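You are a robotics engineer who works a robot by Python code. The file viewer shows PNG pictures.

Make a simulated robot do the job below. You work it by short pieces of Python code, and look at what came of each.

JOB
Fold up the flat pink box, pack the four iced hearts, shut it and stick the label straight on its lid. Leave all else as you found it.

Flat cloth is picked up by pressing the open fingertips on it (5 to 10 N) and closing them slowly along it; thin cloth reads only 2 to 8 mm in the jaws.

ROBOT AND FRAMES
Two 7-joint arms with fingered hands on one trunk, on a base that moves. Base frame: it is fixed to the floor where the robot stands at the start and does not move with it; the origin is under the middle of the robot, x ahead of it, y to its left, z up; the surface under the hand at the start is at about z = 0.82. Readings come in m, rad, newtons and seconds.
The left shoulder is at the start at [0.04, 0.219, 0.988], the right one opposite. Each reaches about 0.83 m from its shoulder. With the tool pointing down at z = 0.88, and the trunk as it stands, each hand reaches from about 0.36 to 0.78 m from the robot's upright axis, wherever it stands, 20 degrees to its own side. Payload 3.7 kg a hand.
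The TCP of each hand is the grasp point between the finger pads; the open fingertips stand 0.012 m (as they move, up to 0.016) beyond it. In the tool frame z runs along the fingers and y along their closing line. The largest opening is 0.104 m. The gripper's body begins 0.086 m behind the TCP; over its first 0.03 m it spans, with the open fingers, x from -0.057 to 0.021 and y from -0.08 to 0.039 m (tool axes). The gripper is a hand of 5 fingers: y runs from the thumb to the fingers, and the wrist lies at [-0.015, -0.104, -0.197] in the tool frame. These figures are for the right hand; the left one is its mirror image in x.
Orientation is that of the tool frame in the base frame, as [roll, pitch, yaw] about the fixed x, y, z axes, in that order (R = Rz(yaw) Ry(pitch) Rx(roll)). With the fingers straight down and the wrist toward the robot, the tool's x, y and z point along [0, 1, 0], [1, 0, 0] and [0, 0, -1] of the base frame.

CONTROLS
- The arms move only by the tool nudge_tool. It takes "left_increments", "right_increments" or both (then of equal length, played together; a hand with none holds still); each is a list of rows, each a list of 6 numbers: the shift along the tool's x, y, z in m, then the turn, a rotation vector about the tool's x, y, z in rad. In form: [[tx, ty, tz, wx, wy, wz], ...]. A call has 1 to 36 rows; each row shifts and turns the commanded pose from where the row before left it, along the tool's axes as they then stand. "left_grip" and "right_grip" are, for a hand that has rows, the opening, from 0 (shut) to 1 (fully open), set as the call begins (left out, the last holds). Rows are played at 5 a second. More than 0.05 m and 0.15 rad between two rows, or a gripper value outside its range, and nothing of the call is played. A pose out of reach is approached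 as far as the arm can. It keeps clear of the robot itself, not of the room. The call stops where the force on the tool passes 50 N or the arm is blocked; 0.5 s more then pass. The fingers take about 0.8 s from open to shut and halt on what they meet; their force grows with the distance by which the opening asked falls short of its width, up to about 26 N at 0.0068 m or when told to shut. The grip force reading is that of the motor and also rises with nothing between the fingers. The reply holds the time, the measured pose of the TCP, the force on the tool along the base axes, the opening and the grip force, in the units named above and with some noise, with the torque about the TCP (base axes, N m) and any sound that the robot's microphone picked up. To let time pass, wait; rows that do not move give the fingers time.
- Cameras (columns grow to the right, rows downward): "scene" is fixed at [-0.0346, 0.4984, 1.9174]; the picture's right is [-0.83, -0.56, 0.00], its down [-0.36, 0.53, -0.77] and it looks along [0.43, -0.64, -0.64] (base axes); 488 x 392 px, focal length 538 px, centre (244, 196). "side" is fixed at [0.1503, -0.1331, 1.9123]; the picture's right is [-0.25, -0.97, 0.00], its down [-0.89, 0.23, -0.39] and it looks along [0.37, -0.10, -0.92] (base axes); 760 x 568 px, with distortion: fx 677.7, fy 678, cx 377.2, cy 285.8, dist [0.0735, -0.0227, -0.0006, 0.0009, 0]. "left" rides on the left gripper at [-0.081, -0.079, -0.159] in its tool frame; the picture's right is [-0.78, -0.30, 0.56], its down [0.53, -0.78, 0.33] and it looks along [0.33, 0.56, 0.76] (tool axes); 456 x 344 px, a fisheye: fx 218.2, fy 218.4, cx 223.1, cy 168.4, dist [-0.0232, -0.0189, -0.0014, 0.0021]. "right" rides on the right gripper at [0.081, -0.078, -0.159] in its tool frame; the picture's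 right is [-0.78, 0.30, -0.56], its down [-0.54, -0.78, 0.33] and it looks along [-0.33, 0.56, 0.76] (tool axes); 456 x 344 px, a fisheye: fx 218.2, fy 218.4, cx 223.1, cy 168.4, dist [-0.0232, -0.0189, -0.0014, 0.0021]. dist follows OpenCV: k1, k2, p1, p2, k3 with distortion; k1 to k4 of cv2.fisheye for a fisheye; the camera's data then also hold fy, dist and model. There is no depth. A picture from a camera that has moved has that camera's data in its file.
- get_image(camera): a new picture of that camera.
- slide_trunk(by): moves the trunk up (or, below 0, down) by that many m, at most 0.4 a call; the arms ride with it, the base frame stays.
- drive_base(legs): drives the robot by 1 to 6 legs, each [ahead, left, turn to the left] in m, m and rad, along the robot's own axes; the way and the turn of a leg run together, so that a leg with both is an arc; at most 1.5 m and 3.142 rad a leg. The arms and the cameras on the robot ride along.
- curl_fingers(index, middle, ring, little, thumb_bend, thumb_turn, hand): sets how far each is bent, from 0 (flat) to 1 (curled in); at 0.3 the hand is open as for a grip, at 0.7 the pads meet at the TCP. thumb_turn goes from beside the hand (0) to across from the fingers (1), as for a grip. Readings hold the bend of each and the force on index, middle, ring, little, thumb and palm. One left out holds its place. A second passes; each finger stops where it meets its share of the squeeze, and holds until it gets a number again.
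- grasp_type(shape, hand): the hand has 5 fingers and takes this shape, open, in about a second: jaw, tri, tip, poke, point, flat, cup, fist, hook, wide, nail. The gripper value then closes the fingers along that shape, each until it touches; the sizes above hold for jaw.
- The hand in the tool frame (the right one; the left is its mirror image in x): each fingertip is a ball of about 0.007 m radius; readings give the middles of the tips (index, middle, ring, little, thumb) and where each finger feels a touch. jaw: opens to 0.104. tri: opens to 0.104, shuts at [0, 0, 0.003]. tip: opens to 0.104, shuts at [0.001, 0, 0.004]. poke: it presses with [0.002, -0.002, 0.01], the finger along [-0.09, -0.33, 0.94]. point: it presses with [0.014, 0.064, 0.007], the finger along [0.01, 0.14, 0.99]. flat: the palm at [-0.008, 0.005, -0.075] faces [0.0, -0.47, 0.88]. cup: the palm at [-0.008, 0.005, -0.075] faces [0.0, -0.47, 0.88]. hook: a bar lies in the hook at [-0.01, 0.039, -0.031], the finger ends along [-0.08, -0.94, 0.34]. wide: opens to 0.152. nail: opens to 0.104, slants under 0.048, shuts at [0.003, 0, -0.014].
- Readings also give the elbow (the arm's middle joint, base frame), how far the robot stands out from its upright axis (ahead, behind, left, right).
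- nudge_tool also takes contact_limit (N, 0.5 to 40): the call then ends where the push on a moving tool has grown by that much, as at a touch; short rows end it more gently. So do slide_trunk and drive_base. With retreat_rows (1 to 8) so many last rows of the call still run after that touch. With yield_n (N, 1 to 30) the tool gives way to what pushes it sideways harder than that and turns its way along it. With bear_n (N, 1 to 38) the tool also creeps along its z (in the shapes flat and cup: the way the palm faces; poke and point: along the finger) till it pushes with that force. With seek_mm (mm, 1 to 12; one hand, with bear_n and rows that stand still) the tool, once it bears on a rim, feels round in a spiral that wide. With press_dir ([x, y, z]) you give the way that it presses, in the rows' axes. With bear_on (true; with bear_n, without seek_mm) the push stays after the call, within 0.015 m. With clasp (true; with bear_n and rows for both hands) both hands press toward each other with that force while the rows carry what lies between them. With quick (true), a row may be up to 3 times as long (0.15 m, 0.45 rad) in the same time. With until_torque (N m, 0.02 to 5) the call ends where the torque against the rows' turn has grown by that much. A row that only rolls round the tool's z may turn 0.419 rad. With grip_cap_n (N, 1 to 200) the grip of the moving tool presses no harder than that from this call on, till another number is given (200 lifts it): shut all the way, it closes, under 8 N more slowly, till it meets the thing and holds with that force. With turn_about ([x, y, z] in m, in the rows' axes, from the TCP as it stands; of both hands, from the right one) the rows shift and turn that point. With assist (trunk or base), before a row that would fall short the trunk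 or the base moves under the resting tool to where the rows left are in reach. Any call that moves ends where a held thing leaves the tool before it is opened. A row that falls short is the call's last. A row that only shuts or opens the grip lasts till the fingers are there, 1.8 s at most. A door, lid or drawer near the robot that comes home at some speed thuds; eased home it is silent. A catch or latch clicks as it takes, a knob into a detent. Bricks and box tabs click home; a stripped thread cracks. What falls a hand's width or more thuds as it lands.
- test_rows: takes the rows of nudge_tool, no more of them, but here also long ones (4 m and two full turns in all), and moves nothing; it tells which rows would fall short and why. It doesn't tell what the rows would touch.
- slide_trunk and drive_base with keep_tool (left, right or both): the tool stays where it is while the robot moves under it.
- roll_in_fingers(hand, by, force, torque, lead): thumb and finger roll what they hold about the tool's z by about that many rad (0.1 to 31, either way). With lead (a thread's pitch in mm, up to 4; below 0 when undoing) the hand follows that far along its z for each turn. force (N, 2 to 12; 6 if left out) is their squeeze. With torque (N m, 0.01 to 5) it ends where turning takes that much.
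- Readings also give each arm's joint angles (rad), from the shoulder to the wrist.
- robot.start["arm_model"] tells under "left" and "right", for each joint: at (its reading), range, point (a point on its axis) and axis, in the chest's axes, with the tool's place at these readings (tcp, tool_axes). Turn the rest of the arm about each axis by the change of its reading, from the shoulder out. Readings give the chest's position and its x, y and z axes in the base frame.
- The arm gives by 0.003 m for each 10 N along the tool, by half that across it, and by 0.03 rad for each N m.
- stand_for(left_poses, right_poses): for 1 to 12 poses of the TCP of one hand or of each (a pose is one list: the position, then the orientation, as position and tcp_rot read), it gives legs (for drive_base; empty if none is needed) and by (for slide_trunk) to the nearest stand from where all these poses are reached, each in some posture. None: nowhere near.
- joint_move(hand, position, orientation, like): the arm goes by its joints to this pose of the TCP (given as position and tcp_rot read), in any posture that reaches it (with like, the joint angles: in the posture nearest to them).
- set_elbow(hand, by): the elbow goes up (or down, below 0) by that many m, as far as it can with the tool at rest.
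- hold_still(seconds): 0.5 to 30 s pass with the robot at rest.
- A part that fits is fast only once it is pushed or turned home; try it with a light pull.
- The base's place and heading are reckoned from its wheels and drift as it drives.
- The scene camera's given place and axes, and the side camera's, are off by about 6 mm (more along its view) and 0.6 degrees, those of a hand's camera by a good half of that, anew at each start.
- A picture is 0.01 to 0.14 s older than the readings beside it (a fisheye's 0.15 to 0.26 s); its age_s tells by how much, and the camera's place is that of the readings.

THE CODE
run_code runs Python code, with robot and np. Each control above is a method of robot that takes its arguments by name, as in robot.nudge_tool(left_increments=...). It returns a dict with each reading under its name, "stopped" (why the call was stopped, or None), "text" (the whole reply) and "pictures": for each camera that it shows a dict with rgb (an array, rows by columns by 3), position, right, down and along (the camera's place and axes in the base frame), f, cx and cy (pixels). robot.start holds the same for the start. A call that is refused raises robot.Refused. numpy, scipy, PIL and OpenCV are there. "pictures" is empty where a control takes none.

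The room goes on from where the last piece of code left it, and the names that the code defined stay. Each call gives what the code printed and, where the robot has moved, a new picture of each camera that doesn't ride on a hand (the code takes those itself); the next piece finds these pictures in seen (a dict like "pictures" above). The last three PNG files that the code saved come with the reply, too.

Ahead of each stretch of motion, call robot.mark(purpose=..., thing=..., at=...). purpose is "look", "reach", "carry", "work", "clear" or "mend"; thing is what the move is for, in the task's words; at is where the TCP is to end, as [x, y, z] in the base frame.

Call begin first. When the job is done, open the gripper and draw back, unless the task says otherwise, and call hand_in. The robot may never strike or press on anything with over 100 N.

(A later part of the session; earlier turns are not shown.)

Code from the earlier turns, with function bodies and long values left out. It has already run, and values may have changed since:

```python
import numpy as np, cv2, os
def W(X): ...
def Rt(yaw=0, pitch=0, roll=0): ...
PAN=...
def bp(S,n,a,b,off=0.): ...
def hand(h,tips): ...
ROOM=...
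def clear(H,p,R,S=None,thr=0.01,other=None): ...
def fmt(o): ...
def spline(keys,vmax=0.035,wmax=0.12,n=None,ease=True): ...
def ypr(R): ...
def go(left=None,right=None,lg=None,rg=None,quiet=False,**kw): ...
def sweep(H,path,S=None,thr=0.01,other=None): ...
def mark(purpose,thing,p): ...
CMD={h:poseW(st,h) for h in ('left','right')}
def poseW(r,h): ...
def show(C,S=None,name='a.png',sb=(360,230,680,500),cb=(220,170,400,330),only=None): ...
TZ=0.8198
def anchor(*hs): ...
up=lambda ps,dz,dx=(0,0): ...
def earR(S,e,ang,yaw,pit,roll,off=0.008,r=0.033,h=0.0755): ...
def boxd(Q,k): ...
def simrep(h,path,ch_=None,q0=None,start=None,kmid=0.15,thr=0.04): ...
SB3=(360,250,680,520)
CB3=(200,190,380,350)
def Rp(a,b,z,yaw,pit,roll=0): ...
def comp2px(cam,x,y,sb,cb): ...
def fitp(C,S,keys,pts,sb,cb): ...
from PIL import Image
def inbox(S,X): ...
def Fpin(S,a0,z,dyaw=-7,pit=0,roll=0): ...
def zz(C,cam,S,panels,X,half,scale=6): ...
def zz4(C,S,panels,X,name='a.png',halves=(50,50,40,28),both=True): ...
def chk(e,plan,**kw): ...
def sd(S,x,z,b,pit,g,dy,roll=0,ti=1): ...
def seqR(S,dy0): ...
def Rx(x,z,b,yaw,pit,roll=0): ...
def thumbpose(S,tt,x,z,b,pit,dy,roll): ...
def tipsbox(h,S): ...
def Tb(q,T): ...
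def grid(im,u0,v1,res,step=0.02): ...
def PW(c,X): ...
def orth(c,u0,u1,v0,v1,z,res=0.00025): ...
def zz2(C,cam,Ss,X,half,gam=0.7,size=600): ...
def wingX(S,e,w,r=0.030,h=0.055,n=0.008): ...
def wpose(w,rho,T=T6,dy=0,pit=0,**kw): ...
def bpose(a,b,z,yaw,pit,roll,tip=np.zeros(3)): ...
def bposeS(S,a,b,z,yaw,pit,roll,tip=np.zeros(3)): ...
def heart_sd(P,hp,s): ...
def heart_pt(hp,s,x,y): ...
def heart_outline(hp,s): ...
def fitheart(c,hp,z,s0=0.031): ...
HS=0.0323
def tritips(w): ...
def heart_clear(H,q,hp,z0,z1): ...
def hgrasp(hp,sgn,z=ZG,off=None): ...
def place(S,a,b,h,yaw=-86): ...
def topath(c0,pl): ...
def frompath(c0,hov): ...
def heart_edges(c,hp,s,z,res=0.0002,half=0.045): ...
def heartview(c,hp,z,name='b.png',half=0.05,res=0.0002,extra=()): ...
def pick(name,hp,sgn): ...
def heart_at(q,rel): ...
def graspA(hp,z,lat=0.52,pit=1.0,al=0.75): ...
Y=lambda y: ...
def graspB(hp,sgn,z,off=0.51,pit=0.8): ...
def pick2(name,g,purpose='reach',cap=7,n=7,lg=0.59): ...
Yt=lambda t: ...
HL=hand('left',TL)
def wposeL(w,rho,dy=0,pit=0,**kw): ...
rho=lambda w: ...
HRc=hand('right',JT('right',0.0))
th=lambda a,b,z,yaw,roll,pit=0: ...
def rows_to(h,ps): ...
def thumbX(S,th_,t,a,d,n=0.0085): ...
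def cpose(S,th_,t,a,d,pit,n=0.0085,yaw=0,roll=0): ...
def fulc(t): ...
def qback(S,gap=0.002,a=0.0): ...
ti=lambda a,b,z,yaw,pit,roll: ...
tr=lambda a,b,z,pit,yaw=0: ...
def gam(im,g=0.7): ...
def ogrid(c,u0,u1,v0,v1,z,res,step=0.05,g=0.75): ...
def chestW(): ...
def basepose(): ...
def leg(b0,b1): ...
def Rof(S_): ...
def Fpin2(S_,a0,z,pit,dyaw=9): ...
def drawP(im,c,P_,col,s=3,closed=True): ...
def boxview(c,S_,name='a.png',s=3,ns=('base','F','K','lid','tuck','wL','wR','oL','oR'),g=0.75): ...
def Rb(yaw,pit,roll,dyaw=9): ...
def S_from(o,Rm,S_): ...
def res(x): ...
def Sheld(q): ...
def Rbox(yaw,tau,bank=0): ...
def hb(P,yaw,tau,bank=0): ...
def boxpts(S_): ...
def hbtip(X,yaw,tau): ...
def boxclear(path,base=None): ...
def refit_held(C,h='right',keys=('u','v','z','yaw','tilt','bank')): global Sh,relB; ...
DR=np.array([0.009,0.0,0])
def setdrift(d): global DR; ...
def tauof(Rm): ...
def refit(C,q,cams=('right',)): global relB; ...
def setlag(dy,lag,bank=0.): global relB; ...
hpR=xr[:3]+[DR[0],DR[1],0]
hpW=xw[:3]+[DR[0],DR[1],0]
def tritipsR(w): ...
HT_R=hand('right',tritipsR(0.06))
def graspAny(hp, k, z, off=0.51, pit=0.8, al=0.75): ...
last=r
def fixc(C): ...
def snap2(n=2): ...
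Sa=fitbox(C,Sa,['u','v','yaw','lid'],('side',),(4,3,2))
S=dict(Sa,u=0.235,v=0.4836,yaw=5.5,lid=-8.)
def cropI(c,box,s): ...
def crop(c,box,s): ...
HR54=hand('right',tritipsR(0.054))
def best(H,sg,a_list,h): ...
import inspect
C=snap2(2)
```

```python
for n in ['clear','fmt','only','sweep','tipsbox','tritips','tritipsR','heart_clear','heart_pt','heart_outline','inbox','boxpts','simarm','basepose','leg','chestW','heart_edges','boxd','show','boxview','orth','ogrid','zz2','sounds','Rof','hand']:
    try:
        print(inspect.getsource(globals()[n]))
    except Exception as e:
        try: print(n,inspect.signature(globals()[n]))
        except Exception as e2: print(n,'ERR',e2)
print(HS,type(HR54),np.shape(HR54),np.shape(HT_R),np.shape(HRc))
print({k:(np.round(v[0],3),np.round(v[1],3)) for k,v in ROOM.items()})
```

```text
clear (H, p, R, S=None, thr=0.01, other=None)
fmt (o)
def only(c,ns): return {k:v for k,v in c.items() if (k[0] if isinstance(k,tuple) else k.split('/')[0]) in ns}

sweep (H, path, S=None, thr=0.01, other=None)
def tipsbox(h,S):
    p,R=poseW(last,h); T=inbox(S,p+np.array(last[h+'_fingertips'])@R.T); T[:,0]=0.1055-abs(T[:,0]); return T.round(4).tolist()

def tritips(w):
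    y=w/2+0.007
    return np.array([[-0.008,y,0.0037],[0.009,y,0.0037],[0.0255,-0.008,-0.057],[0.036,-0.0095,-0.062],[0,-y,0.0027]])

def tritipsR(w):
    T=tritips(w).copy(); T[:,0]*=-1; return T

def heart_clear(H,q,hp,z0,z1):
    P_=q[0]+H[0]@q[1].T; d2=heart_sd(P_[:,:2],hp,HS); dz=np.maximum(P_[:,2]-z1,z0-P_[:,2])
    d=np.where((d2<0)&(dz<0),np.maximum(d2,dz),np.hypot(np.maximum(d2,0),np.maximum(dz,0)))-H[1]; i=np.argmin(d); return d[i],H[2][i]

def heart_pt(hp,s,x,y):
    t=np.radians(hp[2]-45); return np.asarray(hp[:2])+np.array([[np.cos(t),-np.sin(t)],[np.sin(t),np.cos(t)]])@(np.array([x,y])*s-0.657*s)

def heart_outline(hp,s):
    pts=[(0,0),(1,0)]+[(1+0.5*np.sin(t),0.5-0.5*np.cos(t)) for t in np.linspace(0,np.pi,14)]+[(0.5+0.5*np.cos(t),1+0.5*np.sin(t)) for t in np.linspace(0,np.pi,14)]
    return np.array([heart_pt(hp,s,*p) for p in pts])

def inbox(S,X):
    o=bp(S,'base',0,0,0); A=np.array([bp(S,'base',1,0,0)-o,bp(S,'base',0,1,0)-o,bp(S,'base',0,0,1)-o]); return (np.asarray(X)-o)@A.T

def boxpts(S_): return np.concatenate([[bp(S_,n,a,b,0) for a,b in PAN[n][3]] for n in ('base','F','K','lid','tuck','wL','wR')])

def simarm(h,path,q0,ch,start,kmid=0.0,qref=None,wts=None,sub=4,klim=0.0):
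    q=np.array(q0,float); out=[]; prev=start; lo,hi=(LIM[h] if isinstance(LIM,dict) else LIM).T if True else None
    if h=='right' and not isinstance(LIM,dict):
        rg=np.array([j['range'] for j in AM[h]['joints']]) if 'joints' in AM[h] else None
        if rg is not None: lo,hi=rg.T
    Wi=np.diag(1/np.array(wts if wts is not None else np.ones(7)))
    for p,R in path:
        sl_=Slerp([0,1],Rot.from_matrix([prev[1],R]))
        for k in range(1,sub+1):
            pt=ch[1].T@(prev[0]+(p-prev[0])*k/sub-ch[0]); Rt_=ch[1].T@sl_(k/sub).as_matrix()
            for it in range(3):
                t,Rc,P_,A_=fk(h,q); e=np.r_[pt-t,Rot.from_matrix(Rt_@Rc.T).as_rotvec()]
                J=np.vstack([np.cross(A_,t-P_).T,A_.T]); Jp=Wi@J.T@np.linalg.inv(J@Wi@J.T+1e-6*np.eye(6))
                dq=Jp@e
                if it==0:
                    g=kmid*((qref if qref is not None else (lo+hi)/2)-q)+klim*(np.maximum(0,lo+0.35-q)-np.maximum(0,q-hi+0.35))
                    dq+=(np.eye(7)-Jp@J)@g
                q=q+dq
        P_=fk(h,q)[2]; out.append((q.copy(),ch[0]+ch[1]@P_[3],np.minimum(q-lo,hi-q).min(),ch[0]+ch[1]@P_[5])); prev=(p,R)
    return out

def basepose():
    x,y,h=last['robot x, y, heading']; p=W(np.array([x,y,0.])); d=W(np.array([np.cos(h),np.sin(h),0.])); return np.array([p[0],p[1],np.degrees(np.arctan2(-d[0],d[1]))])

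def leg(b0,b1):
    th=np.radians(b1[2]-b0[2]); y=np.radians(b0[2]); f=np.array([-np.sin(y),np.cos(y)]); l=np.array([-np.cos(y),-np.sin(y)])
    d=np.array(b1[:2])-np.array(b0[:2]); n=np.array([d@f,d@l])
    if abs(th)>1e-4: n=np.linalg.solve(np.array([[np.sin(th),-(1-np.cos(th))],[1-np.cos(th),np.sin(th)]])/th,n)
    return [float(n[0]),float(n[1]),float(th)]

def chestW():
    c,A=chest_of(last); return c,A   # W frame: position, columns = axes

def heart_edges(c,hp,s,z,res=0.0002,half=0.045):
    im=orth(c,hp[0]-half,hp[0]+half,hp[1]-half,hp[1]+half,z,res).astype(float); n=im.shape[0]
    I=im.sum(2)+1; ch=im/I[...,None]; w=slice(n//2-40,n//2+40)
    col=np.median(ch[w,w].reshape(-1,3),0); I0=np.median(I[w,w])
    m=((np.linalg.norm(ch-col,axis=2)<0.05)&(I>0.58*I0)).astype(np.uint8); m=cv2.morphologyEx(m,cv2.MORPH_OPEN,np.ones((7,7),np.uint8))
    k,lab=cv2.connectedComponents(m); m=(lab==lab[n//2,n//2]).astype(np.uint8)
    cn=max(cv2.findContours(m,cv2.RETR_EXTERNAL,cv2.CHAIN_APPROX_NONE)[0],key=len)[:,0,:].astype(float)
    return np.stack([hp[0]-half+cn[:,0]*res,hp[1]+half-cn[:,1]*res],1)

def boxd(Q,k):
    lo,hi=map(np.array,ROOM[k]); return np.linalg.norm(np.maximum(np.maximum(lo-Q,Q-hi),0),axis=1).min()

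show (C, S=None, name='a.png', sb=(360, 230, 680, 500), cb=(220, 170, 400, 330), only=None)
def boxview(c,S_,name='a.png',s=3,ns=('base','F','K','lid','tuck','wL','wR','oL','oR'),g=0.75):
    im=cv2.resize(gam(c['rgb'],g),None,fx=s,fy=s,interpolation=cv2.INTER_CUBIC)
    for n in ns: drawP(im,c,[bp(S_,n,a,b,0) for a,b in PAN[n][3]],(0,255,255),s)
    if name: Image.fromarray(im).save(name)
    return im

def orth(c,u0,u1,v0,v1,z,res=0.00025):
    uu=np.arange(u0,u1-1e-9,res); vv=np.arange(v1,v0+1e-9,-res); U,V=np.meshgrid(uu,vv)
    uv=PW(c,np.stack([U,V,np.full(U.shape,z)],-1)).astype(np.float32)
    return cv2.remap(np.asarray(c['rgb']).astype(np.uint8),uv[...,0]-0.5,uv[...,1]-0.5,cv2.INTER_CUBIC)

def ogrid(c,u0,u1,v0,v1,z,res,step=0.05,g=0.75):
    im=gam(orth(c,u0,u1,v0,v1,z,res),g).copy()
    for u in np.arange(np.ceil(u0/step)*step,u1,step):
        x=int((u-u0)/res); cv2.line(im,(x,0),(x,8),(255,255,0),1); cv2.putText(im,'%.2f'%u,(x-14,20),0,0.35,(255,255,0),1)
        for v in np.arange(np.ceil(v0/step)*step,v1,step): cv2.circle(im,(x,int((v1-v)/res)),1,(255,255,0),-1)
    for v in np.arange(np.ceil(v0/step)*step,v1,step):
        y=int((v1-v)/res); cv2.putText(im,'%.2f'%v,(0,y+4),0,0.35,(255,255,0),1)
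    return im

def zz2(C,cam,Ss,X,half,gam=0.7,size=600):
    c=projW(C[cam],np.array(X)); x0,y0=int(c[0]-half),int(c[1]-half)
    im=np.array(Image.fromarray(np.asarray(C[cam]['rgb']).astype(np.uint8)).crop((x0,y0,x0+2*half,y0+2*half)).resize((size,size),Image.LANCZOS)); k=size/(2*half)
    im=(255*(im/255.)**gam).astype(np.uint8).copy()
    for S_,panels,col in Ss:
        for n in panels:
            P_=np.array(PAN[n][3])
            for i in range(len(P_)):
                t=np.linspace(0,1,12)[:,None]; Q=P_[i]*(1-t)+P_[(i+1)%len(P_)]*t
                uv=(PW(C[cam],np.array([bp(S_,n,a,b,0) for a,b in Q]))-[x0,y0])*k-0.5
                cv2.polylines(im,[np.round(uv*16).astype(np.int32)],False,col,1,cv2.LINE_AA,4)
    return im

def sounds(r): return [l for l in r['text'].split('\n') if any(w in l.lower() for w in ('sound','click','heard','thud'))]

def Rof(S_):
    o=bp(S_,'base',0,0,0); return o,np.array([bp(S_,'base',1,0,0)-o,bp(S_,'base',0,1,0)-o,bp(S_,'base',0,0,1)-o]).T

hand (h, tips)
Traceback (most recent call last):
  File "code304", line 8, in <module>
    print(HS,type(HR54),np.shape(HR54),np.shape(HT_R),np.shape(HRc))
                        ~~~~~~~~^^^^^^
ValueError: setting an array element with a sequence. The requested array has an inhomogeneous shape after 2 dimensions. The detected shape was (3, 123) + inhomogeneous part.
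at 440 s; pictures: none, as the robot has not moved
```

```python
print(HS)
print({k:(np.round(v[0],3).tolist(),np.round(v[1],3).tolist()) for k,v in ROOM.items()})
zt=0.8299
im=heartview(C['side'],hpR,zt,None,half=0.08,res=0.0002,extra=((hpW,(255,0,255)),))
Image.fromarray(im).save('a.png')
HR62=hand('right',tritipsR(0.062))
for k in range(4):
    g=graspAny(hpR,k,TZ+0.0122)
    print(k,g[0].round(4),ypr(g[1]).round(1),fmt(clear(HR62,g[0],g[1],S,thr=0.03)),heart_clear(HR62,g,hpW,TZ,TZ+0.0101))
for k in range(4):
    g=graspAny(hpW,k,TZ+0.0122)
    print('W',k,g[0].round(4),ypr(g[1]).round(1),fmt(clear(HR62,g[0],g[1],S,thr=0.03)),heart_clear(HR62,g,hpR,TZ,TZ+0.0101))
```

```text
0.0323
{'counter': ([-0.561, 0.397, 0.0], [0.609, 0.8, 0.82]), 'wallR': ([0.599, -2.0, 0.0], [1.009, 2.0, 2.5]), 'wallB': ([-1.991, 0.775, 0.0], [2.009, 1.0, 2.5]), 'ledge': ([-0.231, 0.63, 1.1], [0.269, 0.8, 1.6]), 'disp': ([-0.021, 0.458, 0.8], [0.096, 0.566, 0.894]), 'label': ([0.006, 0.423, 0.893], [0.071, 0.5, 0.897]), 'board': ([-0.416, 0.425, 0.8], [-0.221, 0.61, 0.832]), 'frame': ([0.581, 0.228, 0.0], [0.609, 0.31, 2.1]), 'floor': ([-1.991, -2.0, -0.1], [2.009, 2.0, 0.0])}
0 [0.4099 0.5088 0.832 ] [-54.5   0.8  -0. ] counter/index:2 counter/middle:2 counter/ring:29 counter/ring1:29 counter/thumb:2 eFR/thumb:23 eFR/thumb1:21 eKR/thumb:29 eKR/thumb1:30 iR/thumb:22 iR/thumb1:20 lid/cam:17 oR/thumb:19 oR/thumb1:17 sR/thumb:19 sR/thumb1:17 tuck/cam:5 wR/flange:23 wR/palm:26 wR/thumb1:29 (np.float64(-0.008069076485946895), np.str_('index'))
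1 [0.399  0.5106 0.832 ] [35.5  0.8 -0. ] K/index:20 K/index1:20 base/index:28 counter/index:2 counter/middle:2 counter/ring:29 counter/ring1:29 counter/thumb:2 eKR/index:19 eKR/index1:19 iR/index:21 iR/index1:21 lid/index:27 lid/index1:27 oR/index:18 oR/index1:18 sR/index:19 sR/index1:19 wR/index:27 wR/index1:27 wR/palm:28 (np.float64(0.006246973463138231), np.str_('middle'))
2 [0.4099 0.5088 0.832 ] [125.5   0.8  -0. ] base/middle:25 counter/index:2 counter/middle:2 counter/ring:29 counter/ring1:29 counter/thumb:2 eFR/index:24 eFR/index1:24 eFR/middle:5 eFR/middle1:5 eKR/middle:16 eKR/middle1:16 iR/index:26 iR/index1:26 iR/middle:7 iR/middle1:7 oR/index:22 oR/index1:22 oR/middle:3 oR/middle1:3 oR/ring1:29 sR/index:23 sR/index1:23 sR/middle:6 sR/middle1:6 sR/ring1:29 wR/little1:23 wR/palm:19 wR/ring1:22 (np.float64(-0.005260620088284152), np.str_('thumb'))
3 [0.399  0.5106 0.832 ] [-144.5    0.8   -0. ] K/thumb:29 K/thumb1:27 counter/index:2 counter/middle:2 counter/ring:29 counter/ring1:29 counter/thumb:2 eFR/little:24 eFR/little1:24 eKR/thumb:29 eKR/thumb1:27 iR/little:24 iR/little1:25 iR/thumb1:29 lid/flange:-14 lid/palm:18 lid/wrist:9 oR/little:20 oR/little1:22 oR/ring:29 oR/thumb:27 oR/thumb1:25 sR/little:20 sR/little1:22 sR/ring:29 sR/thumb:27 sR/thumb1:25 tuck/flange:-16 tuck/palm:29 tuck/wrist:-21 wR/flange:-13 wR/little:24 wR/palm:-7 wR/wrist:12 (np.float64(0.013993072078806072), np.str_('thumb'))
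W 0 [0.4291 0.5562 0.832 ] [ 2.7  0.8 -0. ] counter/index:2 counter/middle:2 counter/ring:29 counter/ring1:29 counter/thumb:2 (np.float64(-0.007964533722632849), np.str_('thumb'))
W 1 [0.4217 0.5481 0.832 ] [92.7  0.8 -0. ] K/index:29 K/index1:29 K/middle:19 K/middle1:19 counter/index:2 counter/middle:2 counter/ring:29 counter/ring1:29 counter/thumb:2 eKR/index:28 eKR/index1:28 eKR/middle:19 eKR/middle1:19 iR/index:30 iR/index1:30 iR/middle:21 iR/middle1:21 lid/middle:26 lid/middle1:26 oR/index:26 oR/index1:26 oR/middle:17 oR/middle1:17 sR/index:27 sR/index1:27 sR/middle:19 sR/middle1:19 wR/middle:26 wR/middle1:26 wallR/wrist:13 (np.float64(0.0004233523408258477), np.str_('index'))
W 2 [0.4291 0.5562 0.832 ] [-177.3    0.8   -0. ] counter/index:2 counter/middle:2 counter/ring:29 counter/ring1:29 counter/thumb:2 (np.float64(-0.008069076485946895), np.str_('middle'))
W 3 [0.4217 0.5481 0.832 ] [-87.3   0.8  -0. ] K/thumb1:29 counter/index:2 counter/middle:2 counter/ring:29 counter/ring1:29 counter/thumb:2 eKR/thumb1:29 lid/cam:18 lid/flange:1 lid/wrist:6 oR/thumb:29 oR/thumb1:27 sR/thumb:29 sR/thumb1:27 tuck/cam:14 tuck/flange:-6 tuck/wrist:-24 wR/cam:20 wR/flange:-10 wR/palm:24 wR/wrist:9 (np.float64(0.00794627314074543), np.str_('thumb'))
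at 440 s; pictures: a.png
```

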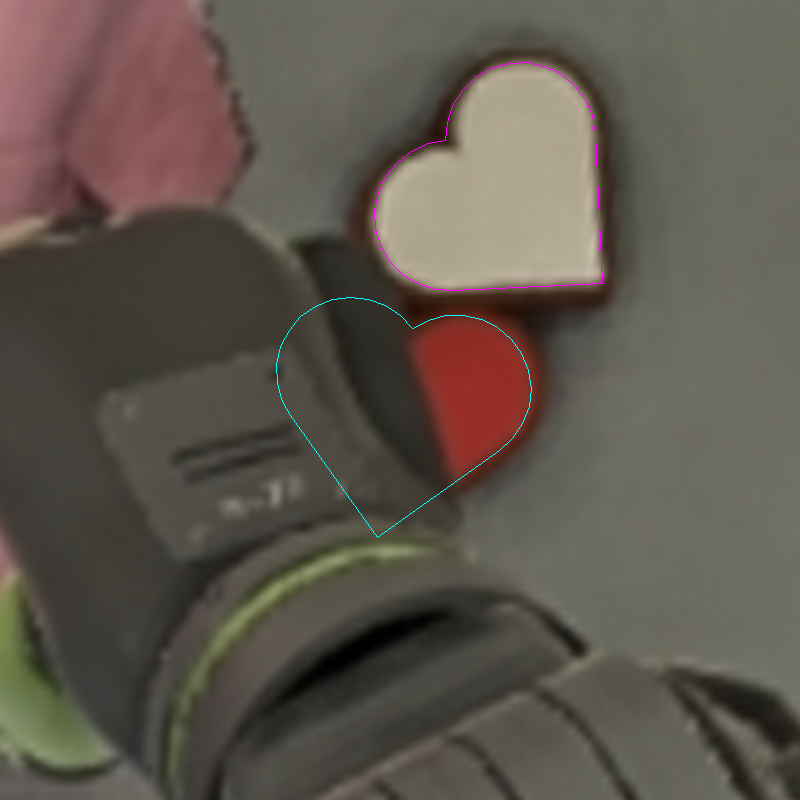

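```python
anchor('right','left')
HR104=hand('right',tritipsR(0.104))
print('open here',fmt(clear(HR104,*CMD['right'],S,thr=0.025)))
g=graspAny(hpR,1,TZ+0.0122)
hov=up(g,0.028)
keys=[CMD['right'],(np.array([0.355,0.44,0.925]),Rt(22,1.5,0)),(np.array([0.405,0.475,0.90]),Rt(32,0.8,0)),hov]
path=spline(keys)
print(len(path),fmt(sweep(HR62,path,S,thr=0.025)))
o=simrep('right',path+[g])
HR48=hand('right',tritipsR(0.0485))
for a,b,yw,rl in [(0.03,-0.012,72,4),(0.035,-0.012,72,4),(0.04,-0.012,72,4),(0.045,-0.012,72,0),(0.045,-0.012,60,0),(0.04,-0.008,72,4)]:
    q=bposeS(S,a,b,0.0144,yw,0.7,rl)
    print(a,b,yw,rl,fmt({k:v for k,v in clear(HR54,*q,S,thr=0.02).items() if 'base' not in str(k) and 'counter' not in str(k)}))
```

```text
open here 
clear(7 rows): K/index:24@6 eKR/index:24@6 oR/index:22@6 oR/index1:24@6 sR/index:22@6 sR/index1:24@6 wR/index:17@3 wR/index1:17@3 wR/middle:7@2 wR/middle1:7@2
Traceback (most recent call last):
  File "code306", line 9, in <module>
    print(len(path),fmt(sweep(HR62,path,S,thr=0.025)))
                    ~~~^^^^^^^^^^^^^^^^^^^^^^^^^^^^^^
AttributeError: 'NoneType' object has no attribute 'items'
at 440 s; pictures: none, as the robot has not moved
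```

```python
keys=[CMD['right'],(np.array([0.36,0.432,0.925]),Rt(22,1.5,0)),(np.array([0.412,0.472,0.90]),Rt(32,0.8,0)),hov]
path=spline(keys)
sweep(HR62,path,S,thr=0.025)
o=simrep('right',path+[g])
HR48=hand('right',tritipsR(0.0485))
for a,b,yw,rl in [(0.03,-0.012,72,4),(0.035,-0.012,72,4),(0.04,-0.012,72,4),(0.045,-0.012,72,0),(0.045,-0.012,60,0),(0.04,-0.008,72,4),(0.05,-0.012,60,0),(0.05,-0.012,50,0)]:
    q=bposeS(S,a,b,0.0144,yw,0.7,rl)
    print(a,b,yw,rl,fmt({k:v for k,v in clear(HR54,*q,S,thr=0.02).items() if 'base' not in str(k) and 'counter' not in str(k)}))
```

```text
clear(7 rows): K/index:24@6 eKR/index:24@6 oR/index:22@6 oR/index1:24@6 sR/index:22@6 sR/index1:24@6 wR/index:24@6 wR/index1:24@6 wR/middle:13@1 wR/middle1:13@1
right margin 0.51@0 links: wallR:33@2 | end elbow [0.431 0.142 1.031] q [ 0.49  0.76 -0.26  1.19  1.25 -1.12 -0.81]
0.03 -0.012 72 4 F/thumb:14 F/thumb1:12 K/little:17 K/little1:17 eFR/thumb1:20 iR/thumb:19 iR/thumb1:17 lid/little:17 lid/little1:13 lid/palm:13 sR/thumb:19 sR/thumb1:17 wR/flange:14 wR/palm:19
0.035 -0.012 72 4 F/thumb:14 F/thumb1:12 K/little:17 K/little1:17 eFR/thumb:17 eFR/thumb1:15 iR/thumb:14 iR/thumb1:12 lid/little:17 lid/little1:13 lid/palm:13 oR/thumb:18 oR/thumb1:16 sR/thumb:14 sR/thumb1:12 wR/flange:12 wR/palm:15
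0.04 -0.012 72 4 F/thumb:14 F/thumb1:12 K/little:17 K/little1:17 eFR/thumb:12 eFR/thumb1:10 iR/thumb:9 iR/thumb1:7 lid/little:17 lid/little1:13 lid/palm:13 oR/thumb:13 oR/thumb1:11 sR/thumb:9 sR/thumb1:7 wR/flange:10 wR/palm:11
0.045 -0.012 72 0 F/thumb:17 F/thumb1:15 K/little:14 K/little1:13 eFR/thumb:7 eFR/thumb1:5 iR/thumb:4 iR/thumb1:2 lid/little:14 lid/little1:7 lid/palm:7 oR/thumb:7 oR/thumb1:5 sR/thumb:4 sR/thumb1:2 wR/flange:0 wR/palm:1
0.045 -0.012 60 0 F/thumb:9 F/thumb1:7 K/little:15 K/little1:15 K/middle:15 K/middle1:15 eFR/thumb:10 eFR/thumb1:8 iR/thumb:8 iR/thumb1:6 lid/little:15 lid/little1:7 lid/middle:16 lid/middle1:16 lid/palm:7 lid/ring1:18 oR/thumb:11 oR/thumb1:9 sR/thumb:8 sR/thumb1:6 wR/flange:12 wR/palm:6
0.04 -0.008 72 4 F/thumb:18 F/thumb1:16 K/little:13 K/little1:13 eFR/thumb:13 eFR/thumb1:11 iR/thumb:9 iR/thumb1:7 lid/little:13 lid/little1:9 lid/palm:9 oR/thumb:13 oR/thumb1:11 sR/thumb:9 sR/thumb1:7 wR/flange:6 wR/palm:9
0.05 -0.012 60 0 F/thumb:9 F/thumb1:7 K/little:15 K/little1:15 K/middle:15 K/middle1:15 eFR/thumb:5 eFR/thumb1:4 iR/thumb:3 iR/thumb1:1 lid/little:15 lid/little1:7 lid/middle:16 lid/middle1:16 lid/palm:7 lid/ring1:18 oR/thumb:6 oR/thumb1:4 sR/thumb:3 sR/thumb1:1 wR/flange:12 wR/palm:3
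0.05 -0.012 50 0 F/thumb:2 F/thumb1:1 K/little:18 K/little1:17 K/middle:8 K/middle1:8 eFR/thumb:10 eFR/thumb1:8 iR/thumb:7 iR/thumb1:5 lid/little:18 lid/little1:9 lid/middle:9 lid/middle1:9 lid/palm:8 lid/ring1:17 oR/thumb:11 oR/thumb1:9 sR/thumb:7 sR/thumb1:5 wR/palm:7
at 440 s; pictures: none, as the robot has not moved
```

```python
mark('mend','red iced heart',hov[0])
r=robot.grasp_type(shape='tri',hand='right'); last=r
keys=[CMD['right'],(np.array([0.36,0.428,0.925]),Rt(22,1.5,0)),(np.array([0.412,0.470,0.90]),Rt(32,0.8,0)),hov]
path=spline(keys,vmax=0.03)
r=go(right=path,rg=0.59)
C=snap2(2)
print(last['right_fingertips'],W(last['right_elbow']))
try:
    x,e=fitheart(C['right'],hpR,zt); print('R cam',x,e)
except Exception as ex: print(ex)
ims=[heartview(C[k],hpR,zt,None,half=0.06,res=0.0002,extra=((hpW,(255,0,255)),)) for k in ('right','side','scene')]
Image.fromarray(np.hstack(ims)).save('a.png')
Image.fromarray(C['right']['rgb']).resize((1368,1032),Image.LANCZOS).save('b.png')
```

```text
t=443.1 stopped=None
  left p [-0.1652  0.4417  1.0615] ypr [-6.1 15.1 -0.1] dcmd [ 0.6 -0.3  0.3] F [0.  0.2 0.9] w 0.0545 ff [0.0, 0.0, 0.1, 0.0, 0.0, 0.1] elb [-0.472  0.204  1.162] m0.16 sw76
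  right p [0.3986 0.5096 0.8596] ypr [35.6  0.9  0.2] dcmd [-0.4 -1.  -0.4] F [-0.2 -0.1  0.4] w 0.0611 ff [0.1, 0.1, 0.1, 0.0, 0.1, 0.1] elb [0.45  0.14  1.047] m0.88 sw55
  > right joints allow a turn about the tool's z of: [3.142, -1.047] | stops so far: 1
[[0.0086, 0.038, 0.0051], [-0.0085, 0.0376, 0.0047], [-0.0252, -0.0068, -0.0548], [-0.0373, -0.008, -0.0609], [0.0004, -0.0392, 0.0031]] [0.4495 0.1403 1.0466]
R cam [ 0.4048  0.5073 81.4799  0.0284] 0.5424580785669958
at 443 s; pictures: scene, side, a.png, b.png
```

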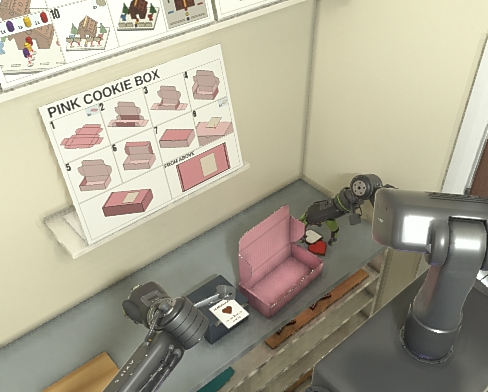

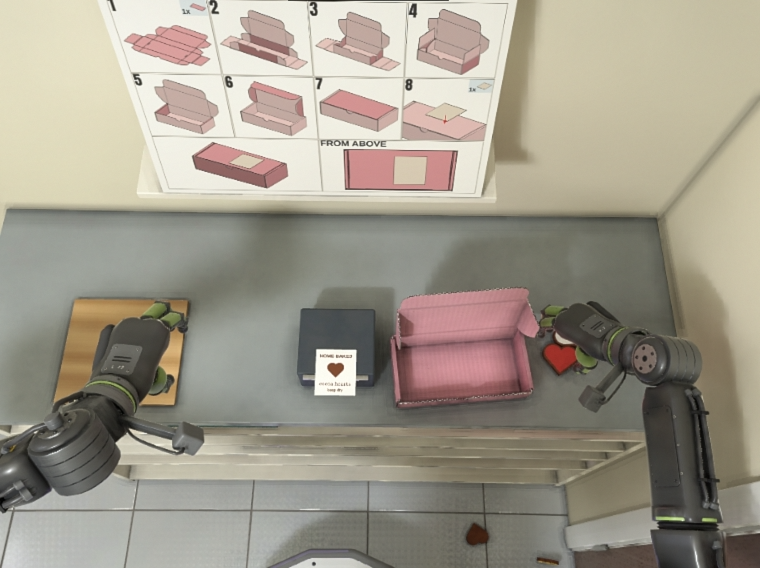

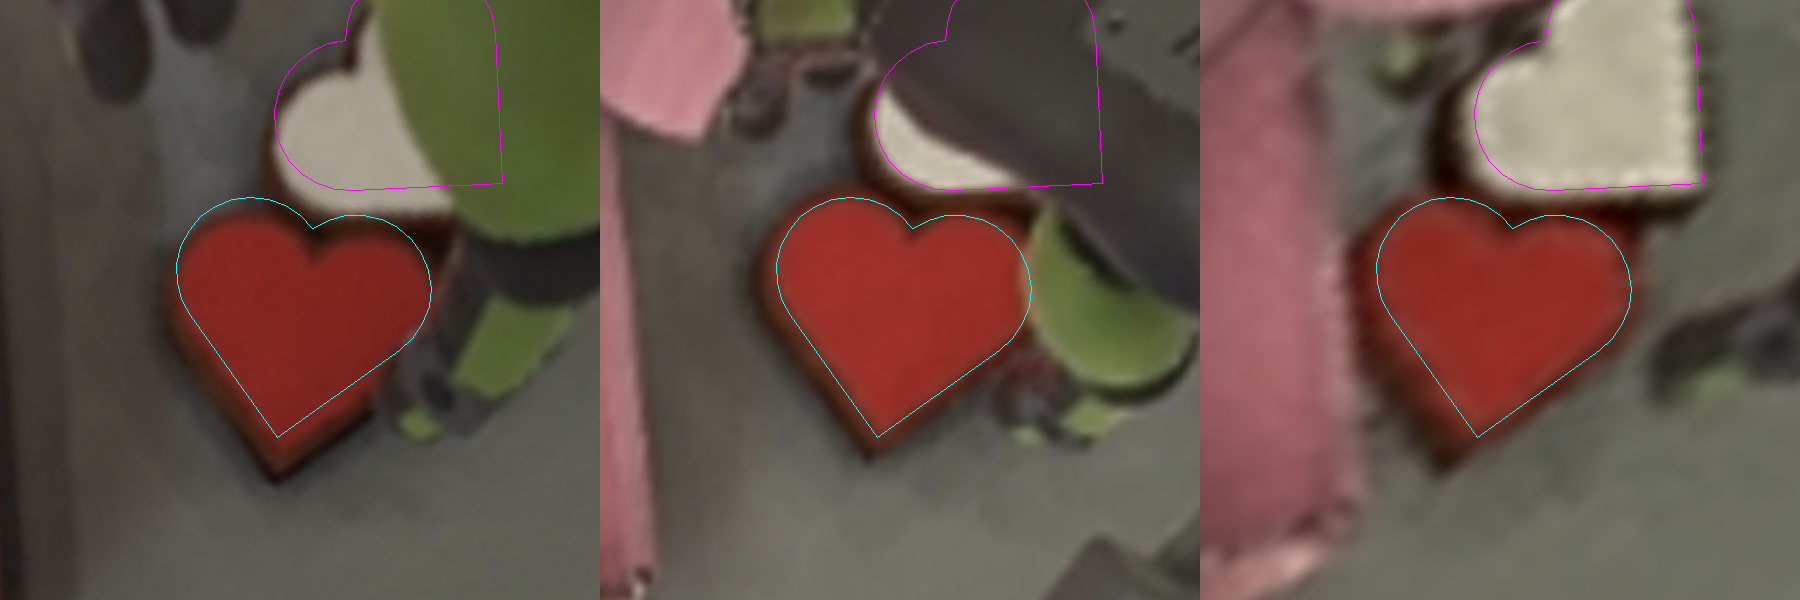

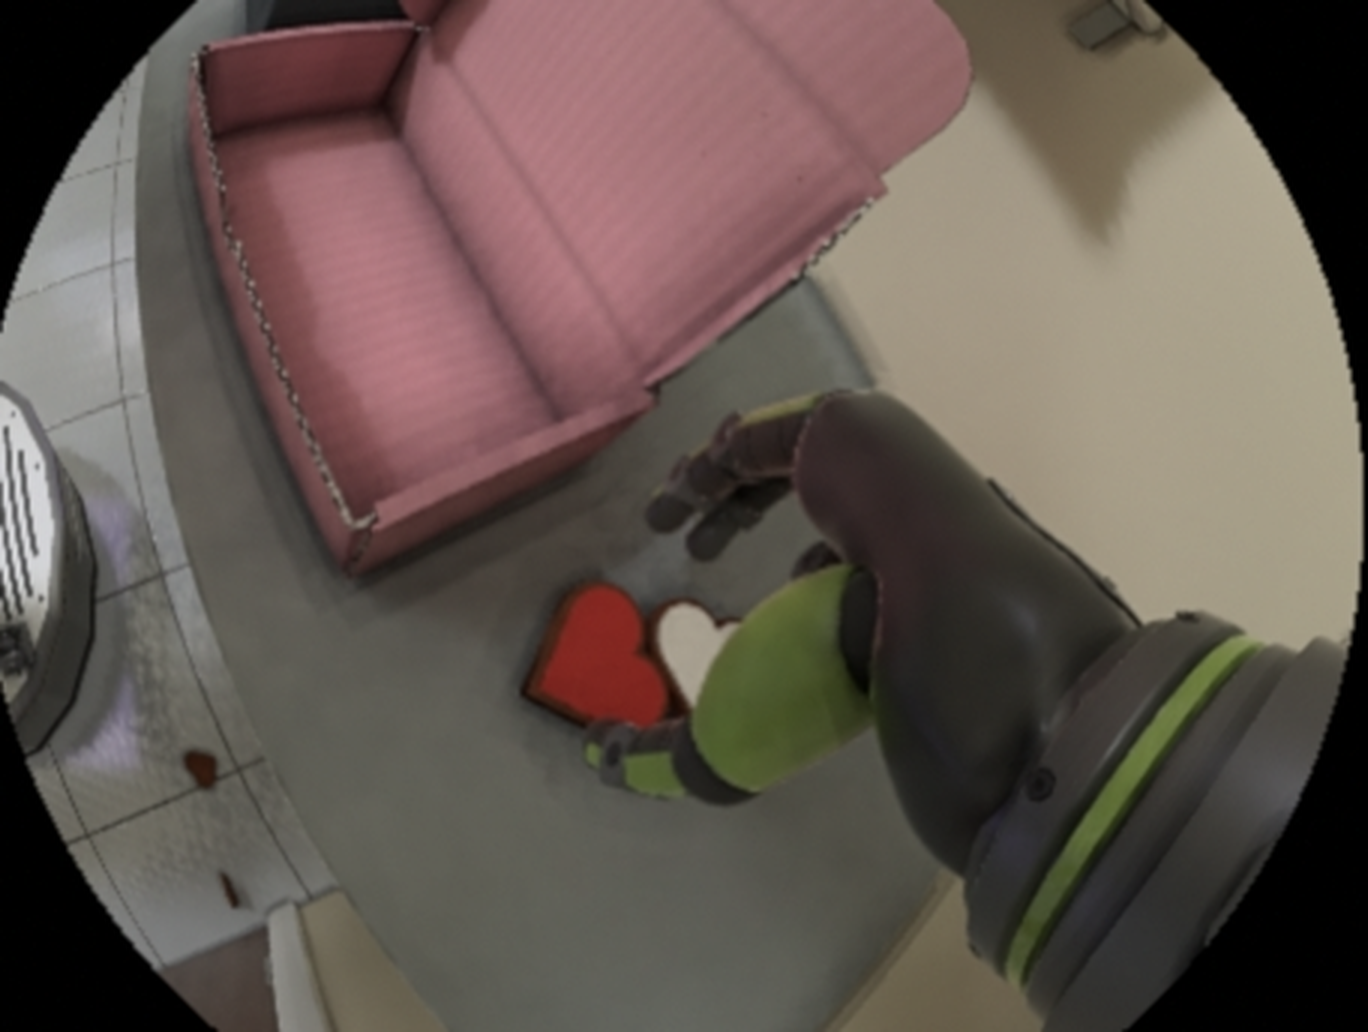

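```python
def tipsview(C,h,cams=('side','scene','right'),half={'side':40,'scene':30,'right':70,'left':70},size=600,name='a.png'):
    p,R=poseW(last,h); T=p+np.array(last[h+'_fingertips'])@R.T; ims=[]
    for cam in cams:
        c=PW(C[cam],p[None])[0]; hf=half[cam]; x0,y0=int(c[0]-hf),int(c[1]-hf); k=size/(2*hf)
        im=gam(np.array(Image.fromarray(np.asarray(C[cam]['rgb']).astype(np.uint8)).crop((x0,y0,x0+2*hf,y0+2*hf)).resize((size,size),Image.LANCZOS)),0.65).copy()
        cp=W(np.array(C[cam]['position']))
        for t in T[[0,1,4]]:
            d=t-cp; e1=np.cross(d,[0.3,0.2,1]); e1/=np.linalg.norm(e1); e2=np.cross(d,e1); e2/=np.linalg.norm(e2)
            a=np.linspace(0,2*np.pi,30)[:,None]; uv=(PW(C[cam],t+0.007*(np.cos(a)*e1+np.sin(a)*e2))-[x0,y0])*k-0.5
            cv2.polylines(im,[np.round(uv*16).astype(np.int32)],False,(0,255,255),1,cv2.LINE_AA,4)
        ims.append(im)
    Image.fromarray(np.hstack(ims)).save(name)
tipsview(C,'right')
```

```text
at 443 s; pictures: a.png
```

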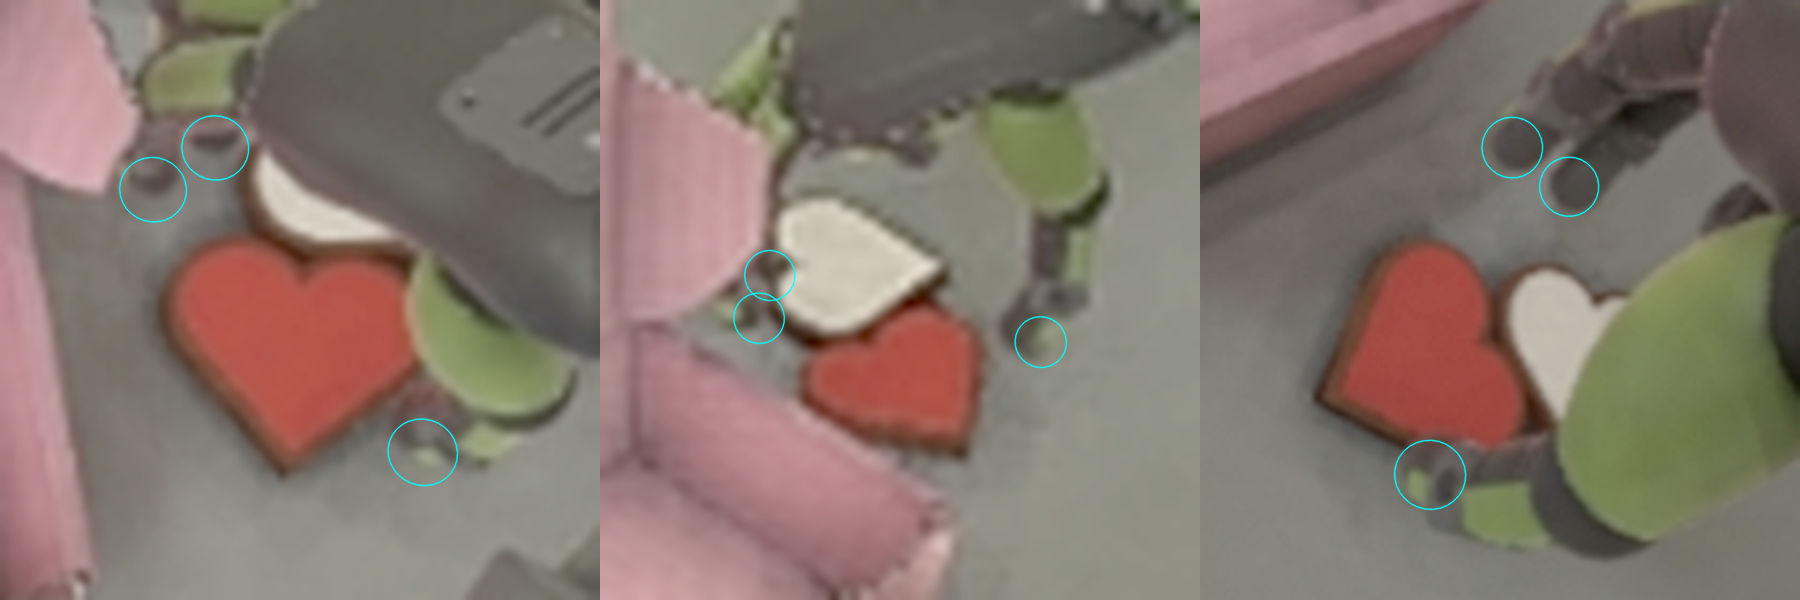

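```python
setdrift((0.009,-0.004))
S['v']-=0.004; hpR=np.array([0.4048,0.5073,81.0]); hpW=hpW+[0.0002,-0.004,0]
def pickH(h,name,g,purpose='mend',cap=7,n=7,op=0.59):
    anchor(h); gk='lg' if h=='left' else 'rg'
    mark(purpose,name+' iced heart',g[0])
    go(**{h:spline([CMD[h],up(g,0.004)],n=4),gk:op},quiet=True)
    r=go(**{h:spline([CMD[h],up(g,-0.003)],n=3,ease=False)},contact_limit=2.0,quiet=True)
    print('touch',poseW(last,h)[0],last[h+'_finger forces'],last[h+'_contact_force'],r['stopped'])
    anchor(h); p,R=poseW(last,h)
    if p[2]>g[0][2]+0.0025: print('HIGH'); return None
    q=(np.array([g[0][0],g[0][1],CMD[h][0][2]]),g[1])
    r=go(**{h:[q]*n,gk:0.0},grip_cap_n=cap,bear_n=1.5); print(last[h+'_fingertips'],last[h+'_finger forces'])
    return q
g=graspAny(hpR,1,TZ+0.0122)
# plan the carry first
place=bposeS(S,0.035,-0.012,0.0144,72,0.7,4)
hovP=up(place,0.075)
keys=[g,up(g,0.03)+(0.02,),(np.array([0.385,0.46,0.915]),Rt(45,0.5,1)),(np.array([0.335,0.445,0.925]),Rt(62,0.6,3)),hovP]
pp=spline(keys,vmax=0.03)
sweep(HR48,pp,S,thr=0.02); o=simrep('right',[g]+pp+[place])
for q_ in pp: print(q_[0].round(3),ypr(q_[1]).round(0))
```

```text
clear(10 rows): counter/index:12@0 counter/middle:12@0 counter/thumb:12@0 oR/index:19@0 oR/index1:19@0 sR/index:19@0 sR/index1:19@0 wR/index:5@3 wR/index1:5@3 wR/middle:-2@4 wR/middle1:-2@4
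right margin 0.56@10 links:  | end elbow [0.413 0.158 1.022] q [ 0.54  0.69 -0.44  1.36  1.39 -1.35 -1.24]
[0.399 0.507 0.841] [36.  1. -0.]
[0.399 0.507 0.861] [36.  1. -0.]
[0.396 0.493 0.885] [38.  1.  0.]
[0.389 0.468 0.909] [42.  1.  1.]
[0.379 0.456 0.918] [48.  0.  1.]
[0.36  0.448 0.923] [54.  1.  2.]
[0.337 0.445 0.925] [61.  1.  3.]
[0.313 0.449 0.923] [68.  1.  3.]
[0.286 0.462 0.915] [74.  1.  4.]
[0.271 0.471 0.91 ] [77.  1.  4.]
at 443 s; pictures: none, as the robot has not moved
```

```python
print(np.array([bp(S,'wR',a,b,0) for a,b in PAN['wR'][3]]).round(3))
keys=[g,up(g,0.028)+(0.02,),(np.array([0.398,0.462,0.895]),Rt(48,0.5,1)),(np.array([0.352,0.435,0.914]),Rt(70,0.6,3)),(np.array([0.30,0.448,0.914]),Rt(77,0.6,4)),up(place,0.068)]
pp=spline(keys,vmax=0.03)
sweep(HR48,pp,S,thr=0.025); o=simrep('right',[g]+pp+[place])
for q_ in pp: print(q_[0].round(3),ypr(q_[1]).round(0))
```

```text
[[0.327 0.54  0.871]
 [0.331 0.528 0.879]
 [0.335 0.518 0.891]
 [0.339 0.51  0.905]
 [0.341 0.506 0.92 ]
 [0.34  0.51  0.956]
 [0.325 0.552 0.965]]
clear(11 rows): K/index:21@0 K/index1:21@0 counter/index:12@0 counter/middle:12@0 counter/thumb:12@0 eKR/index:21@0 eKR/index1:21@0 iR/index:22@0 iR/index1:22@0 lid/little1:22@10 lid/palm:23@10 oR/index:19@0 oR/index1:19@0 sR/index:19@0 sR/index1:19@0 tuck/little1:21@10 tuck/palm:21@10 wR/index:13@2 wR/index1:13@2 wR/little1:25@7 wR/middle:9@4 wR/middle1:9@4
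right margin 0.53@9 links:  | end elbow [0.412 0.158 1.021] q [ 0.53  0.69 -0.43  1.36  1.39 -1.35 -1.25]
[0.399 0.507 0.842] [36.  1. -0.]
[0.399 0.507 0.861] [36.  1.  0.]
[0.399 0.486 0.881] [41.  1.  0.]
[0.398 0.461 0.896] [48.  0.  1.]
[0.391 0.449 0.904] [55.  0.  2.]
[0.376 0.44  0.91 ] [62.  1.  2.]
[0.358 0.435 0.914] [69.  1.  3.]
[0.334 0.438 0.914] [73.  1.  3.]
[0.304 0.446 0.914] [77.  1.  4.]
[0.281 0.461 0.909] [77.  1.  4.]
[0.271 0.471 0.903] [78.  1.  4.]
at 443 s; pictures: none, as the robot has not moved
```

```python
q=pickH('right','red',g)
w=last['right_gripper_width']; ff=last['right_finger forces']
if q is not None and 0.042<w<0.051 and min(ff[0],ff[1])>0.8:
    anchor('right')
    mark('carry','red iced heart',place[0])
    keys[0]=CMD['right']
    r=go(right=spline(keys,vmax=0.03))
    print(last['right_fingertips'])
C=snap2(1)
Image.fromarray(boxview(C['right'],S,None)).save('b.png')
show(C,S,'a.png',SB3,CB3)
```

```text
t=444.2 stopped=None
  right p [0.4002 0.5074 0.8371] ypr [36.1  0.8 -0. ] dcmd [1.  0.5 1.1] F [ 0.3 -0.  -0.4] w 0.0611 ff [0.0, 0.0, 0.0, 0.0, 0.0, 0.0] elb [0.441 0.142 1.04 ] m0.91 sw55
  > right joints allow a turn about the tool's z of: [3.142, -0.873] | stops so far: 1
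t=445.6 stopped=stopped in row 3 (right hand): the force on the tool changed by as much as was asked; the commanded pose now lies on the row's line, as far along as the tool got
  right p [0.3986 0.5083 0.8335] ypr [36.1  0.7 -0. ] dcmd [-0.6  1.3  4.5] F [-0.5  0.1  1.2] w 0.0644 ff [0.0, 0.0, 0.1, 0.0, 1.8, 0.0] elb [0.443 0.143 1.038] m0.92 sw55
  > right_touch: [-, -, -, -, [0.0034, -0.0441, 0.0116]] | right joints allow a turn about the tool's z of: [3.142, -0.873] | stops so far: 1 | stopped in row 3 (right hand): the force on the tool changed by as much as was asked; the commanded pose now lies on the row's line, as far along as the tool got
touch [0.3986 0.5083 0.8335] [0.0, 0.0, 0.1, 0.0, 1.8, 0.0] [0.2, 0.5, 1.2] stopped in row 3 (right hand): the force on the tool changed by as much as was asked; the commanded pose now lies on the row's line, as far along as the tool got
t=447.4 stopped=None
  left p [-0.1656  0.4418  1.0614] ypr [-6.1 15.  -0.1] dcmd [ 0.2 -0.1  0.2] F [ 0.4 -0.6  0.8] w 0.0545 ff [0.1, 0.0, 0.1, 0.1, 0.0, 0.0] elb [-0.472  0.204  1.162] m0.16 sw76
  right p [0.4003 0.506  0.8336] ypr [36.1  0.7  0.1] dcmd [ 1.1 -0.9  0.1] F [-0.1 -0.1  2.3] w 0.0416 ff [3.5, 3.9, 0.1, 0.1, 9.0, 0.0] elb [0.443 0.14  1.038] m0.92 sw55
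  > right_touch: [[0.0071, 0.0205, 0.0045], [-0.0066, 0.0207, 0.0047], -, -, [0.0013, -0.0313, 0.005]] | right joints allow a turn about the tool's z of: [3.142, -0.873] | stops so far: 1
[[0.0088, 0.0257, 0.0038], [-0.0089, 0.0243, 0.0041], [-0.0245, -0.0063, -0.0602], [-0.0366, -0.0081, -0.0665], [-0.0002, -0.035, 0.0028]] [3.5, 3.9, 0.1, 0.1, 9.0, 0.0]
at 447 s; pictures: scene, side, b.png, a.png
```

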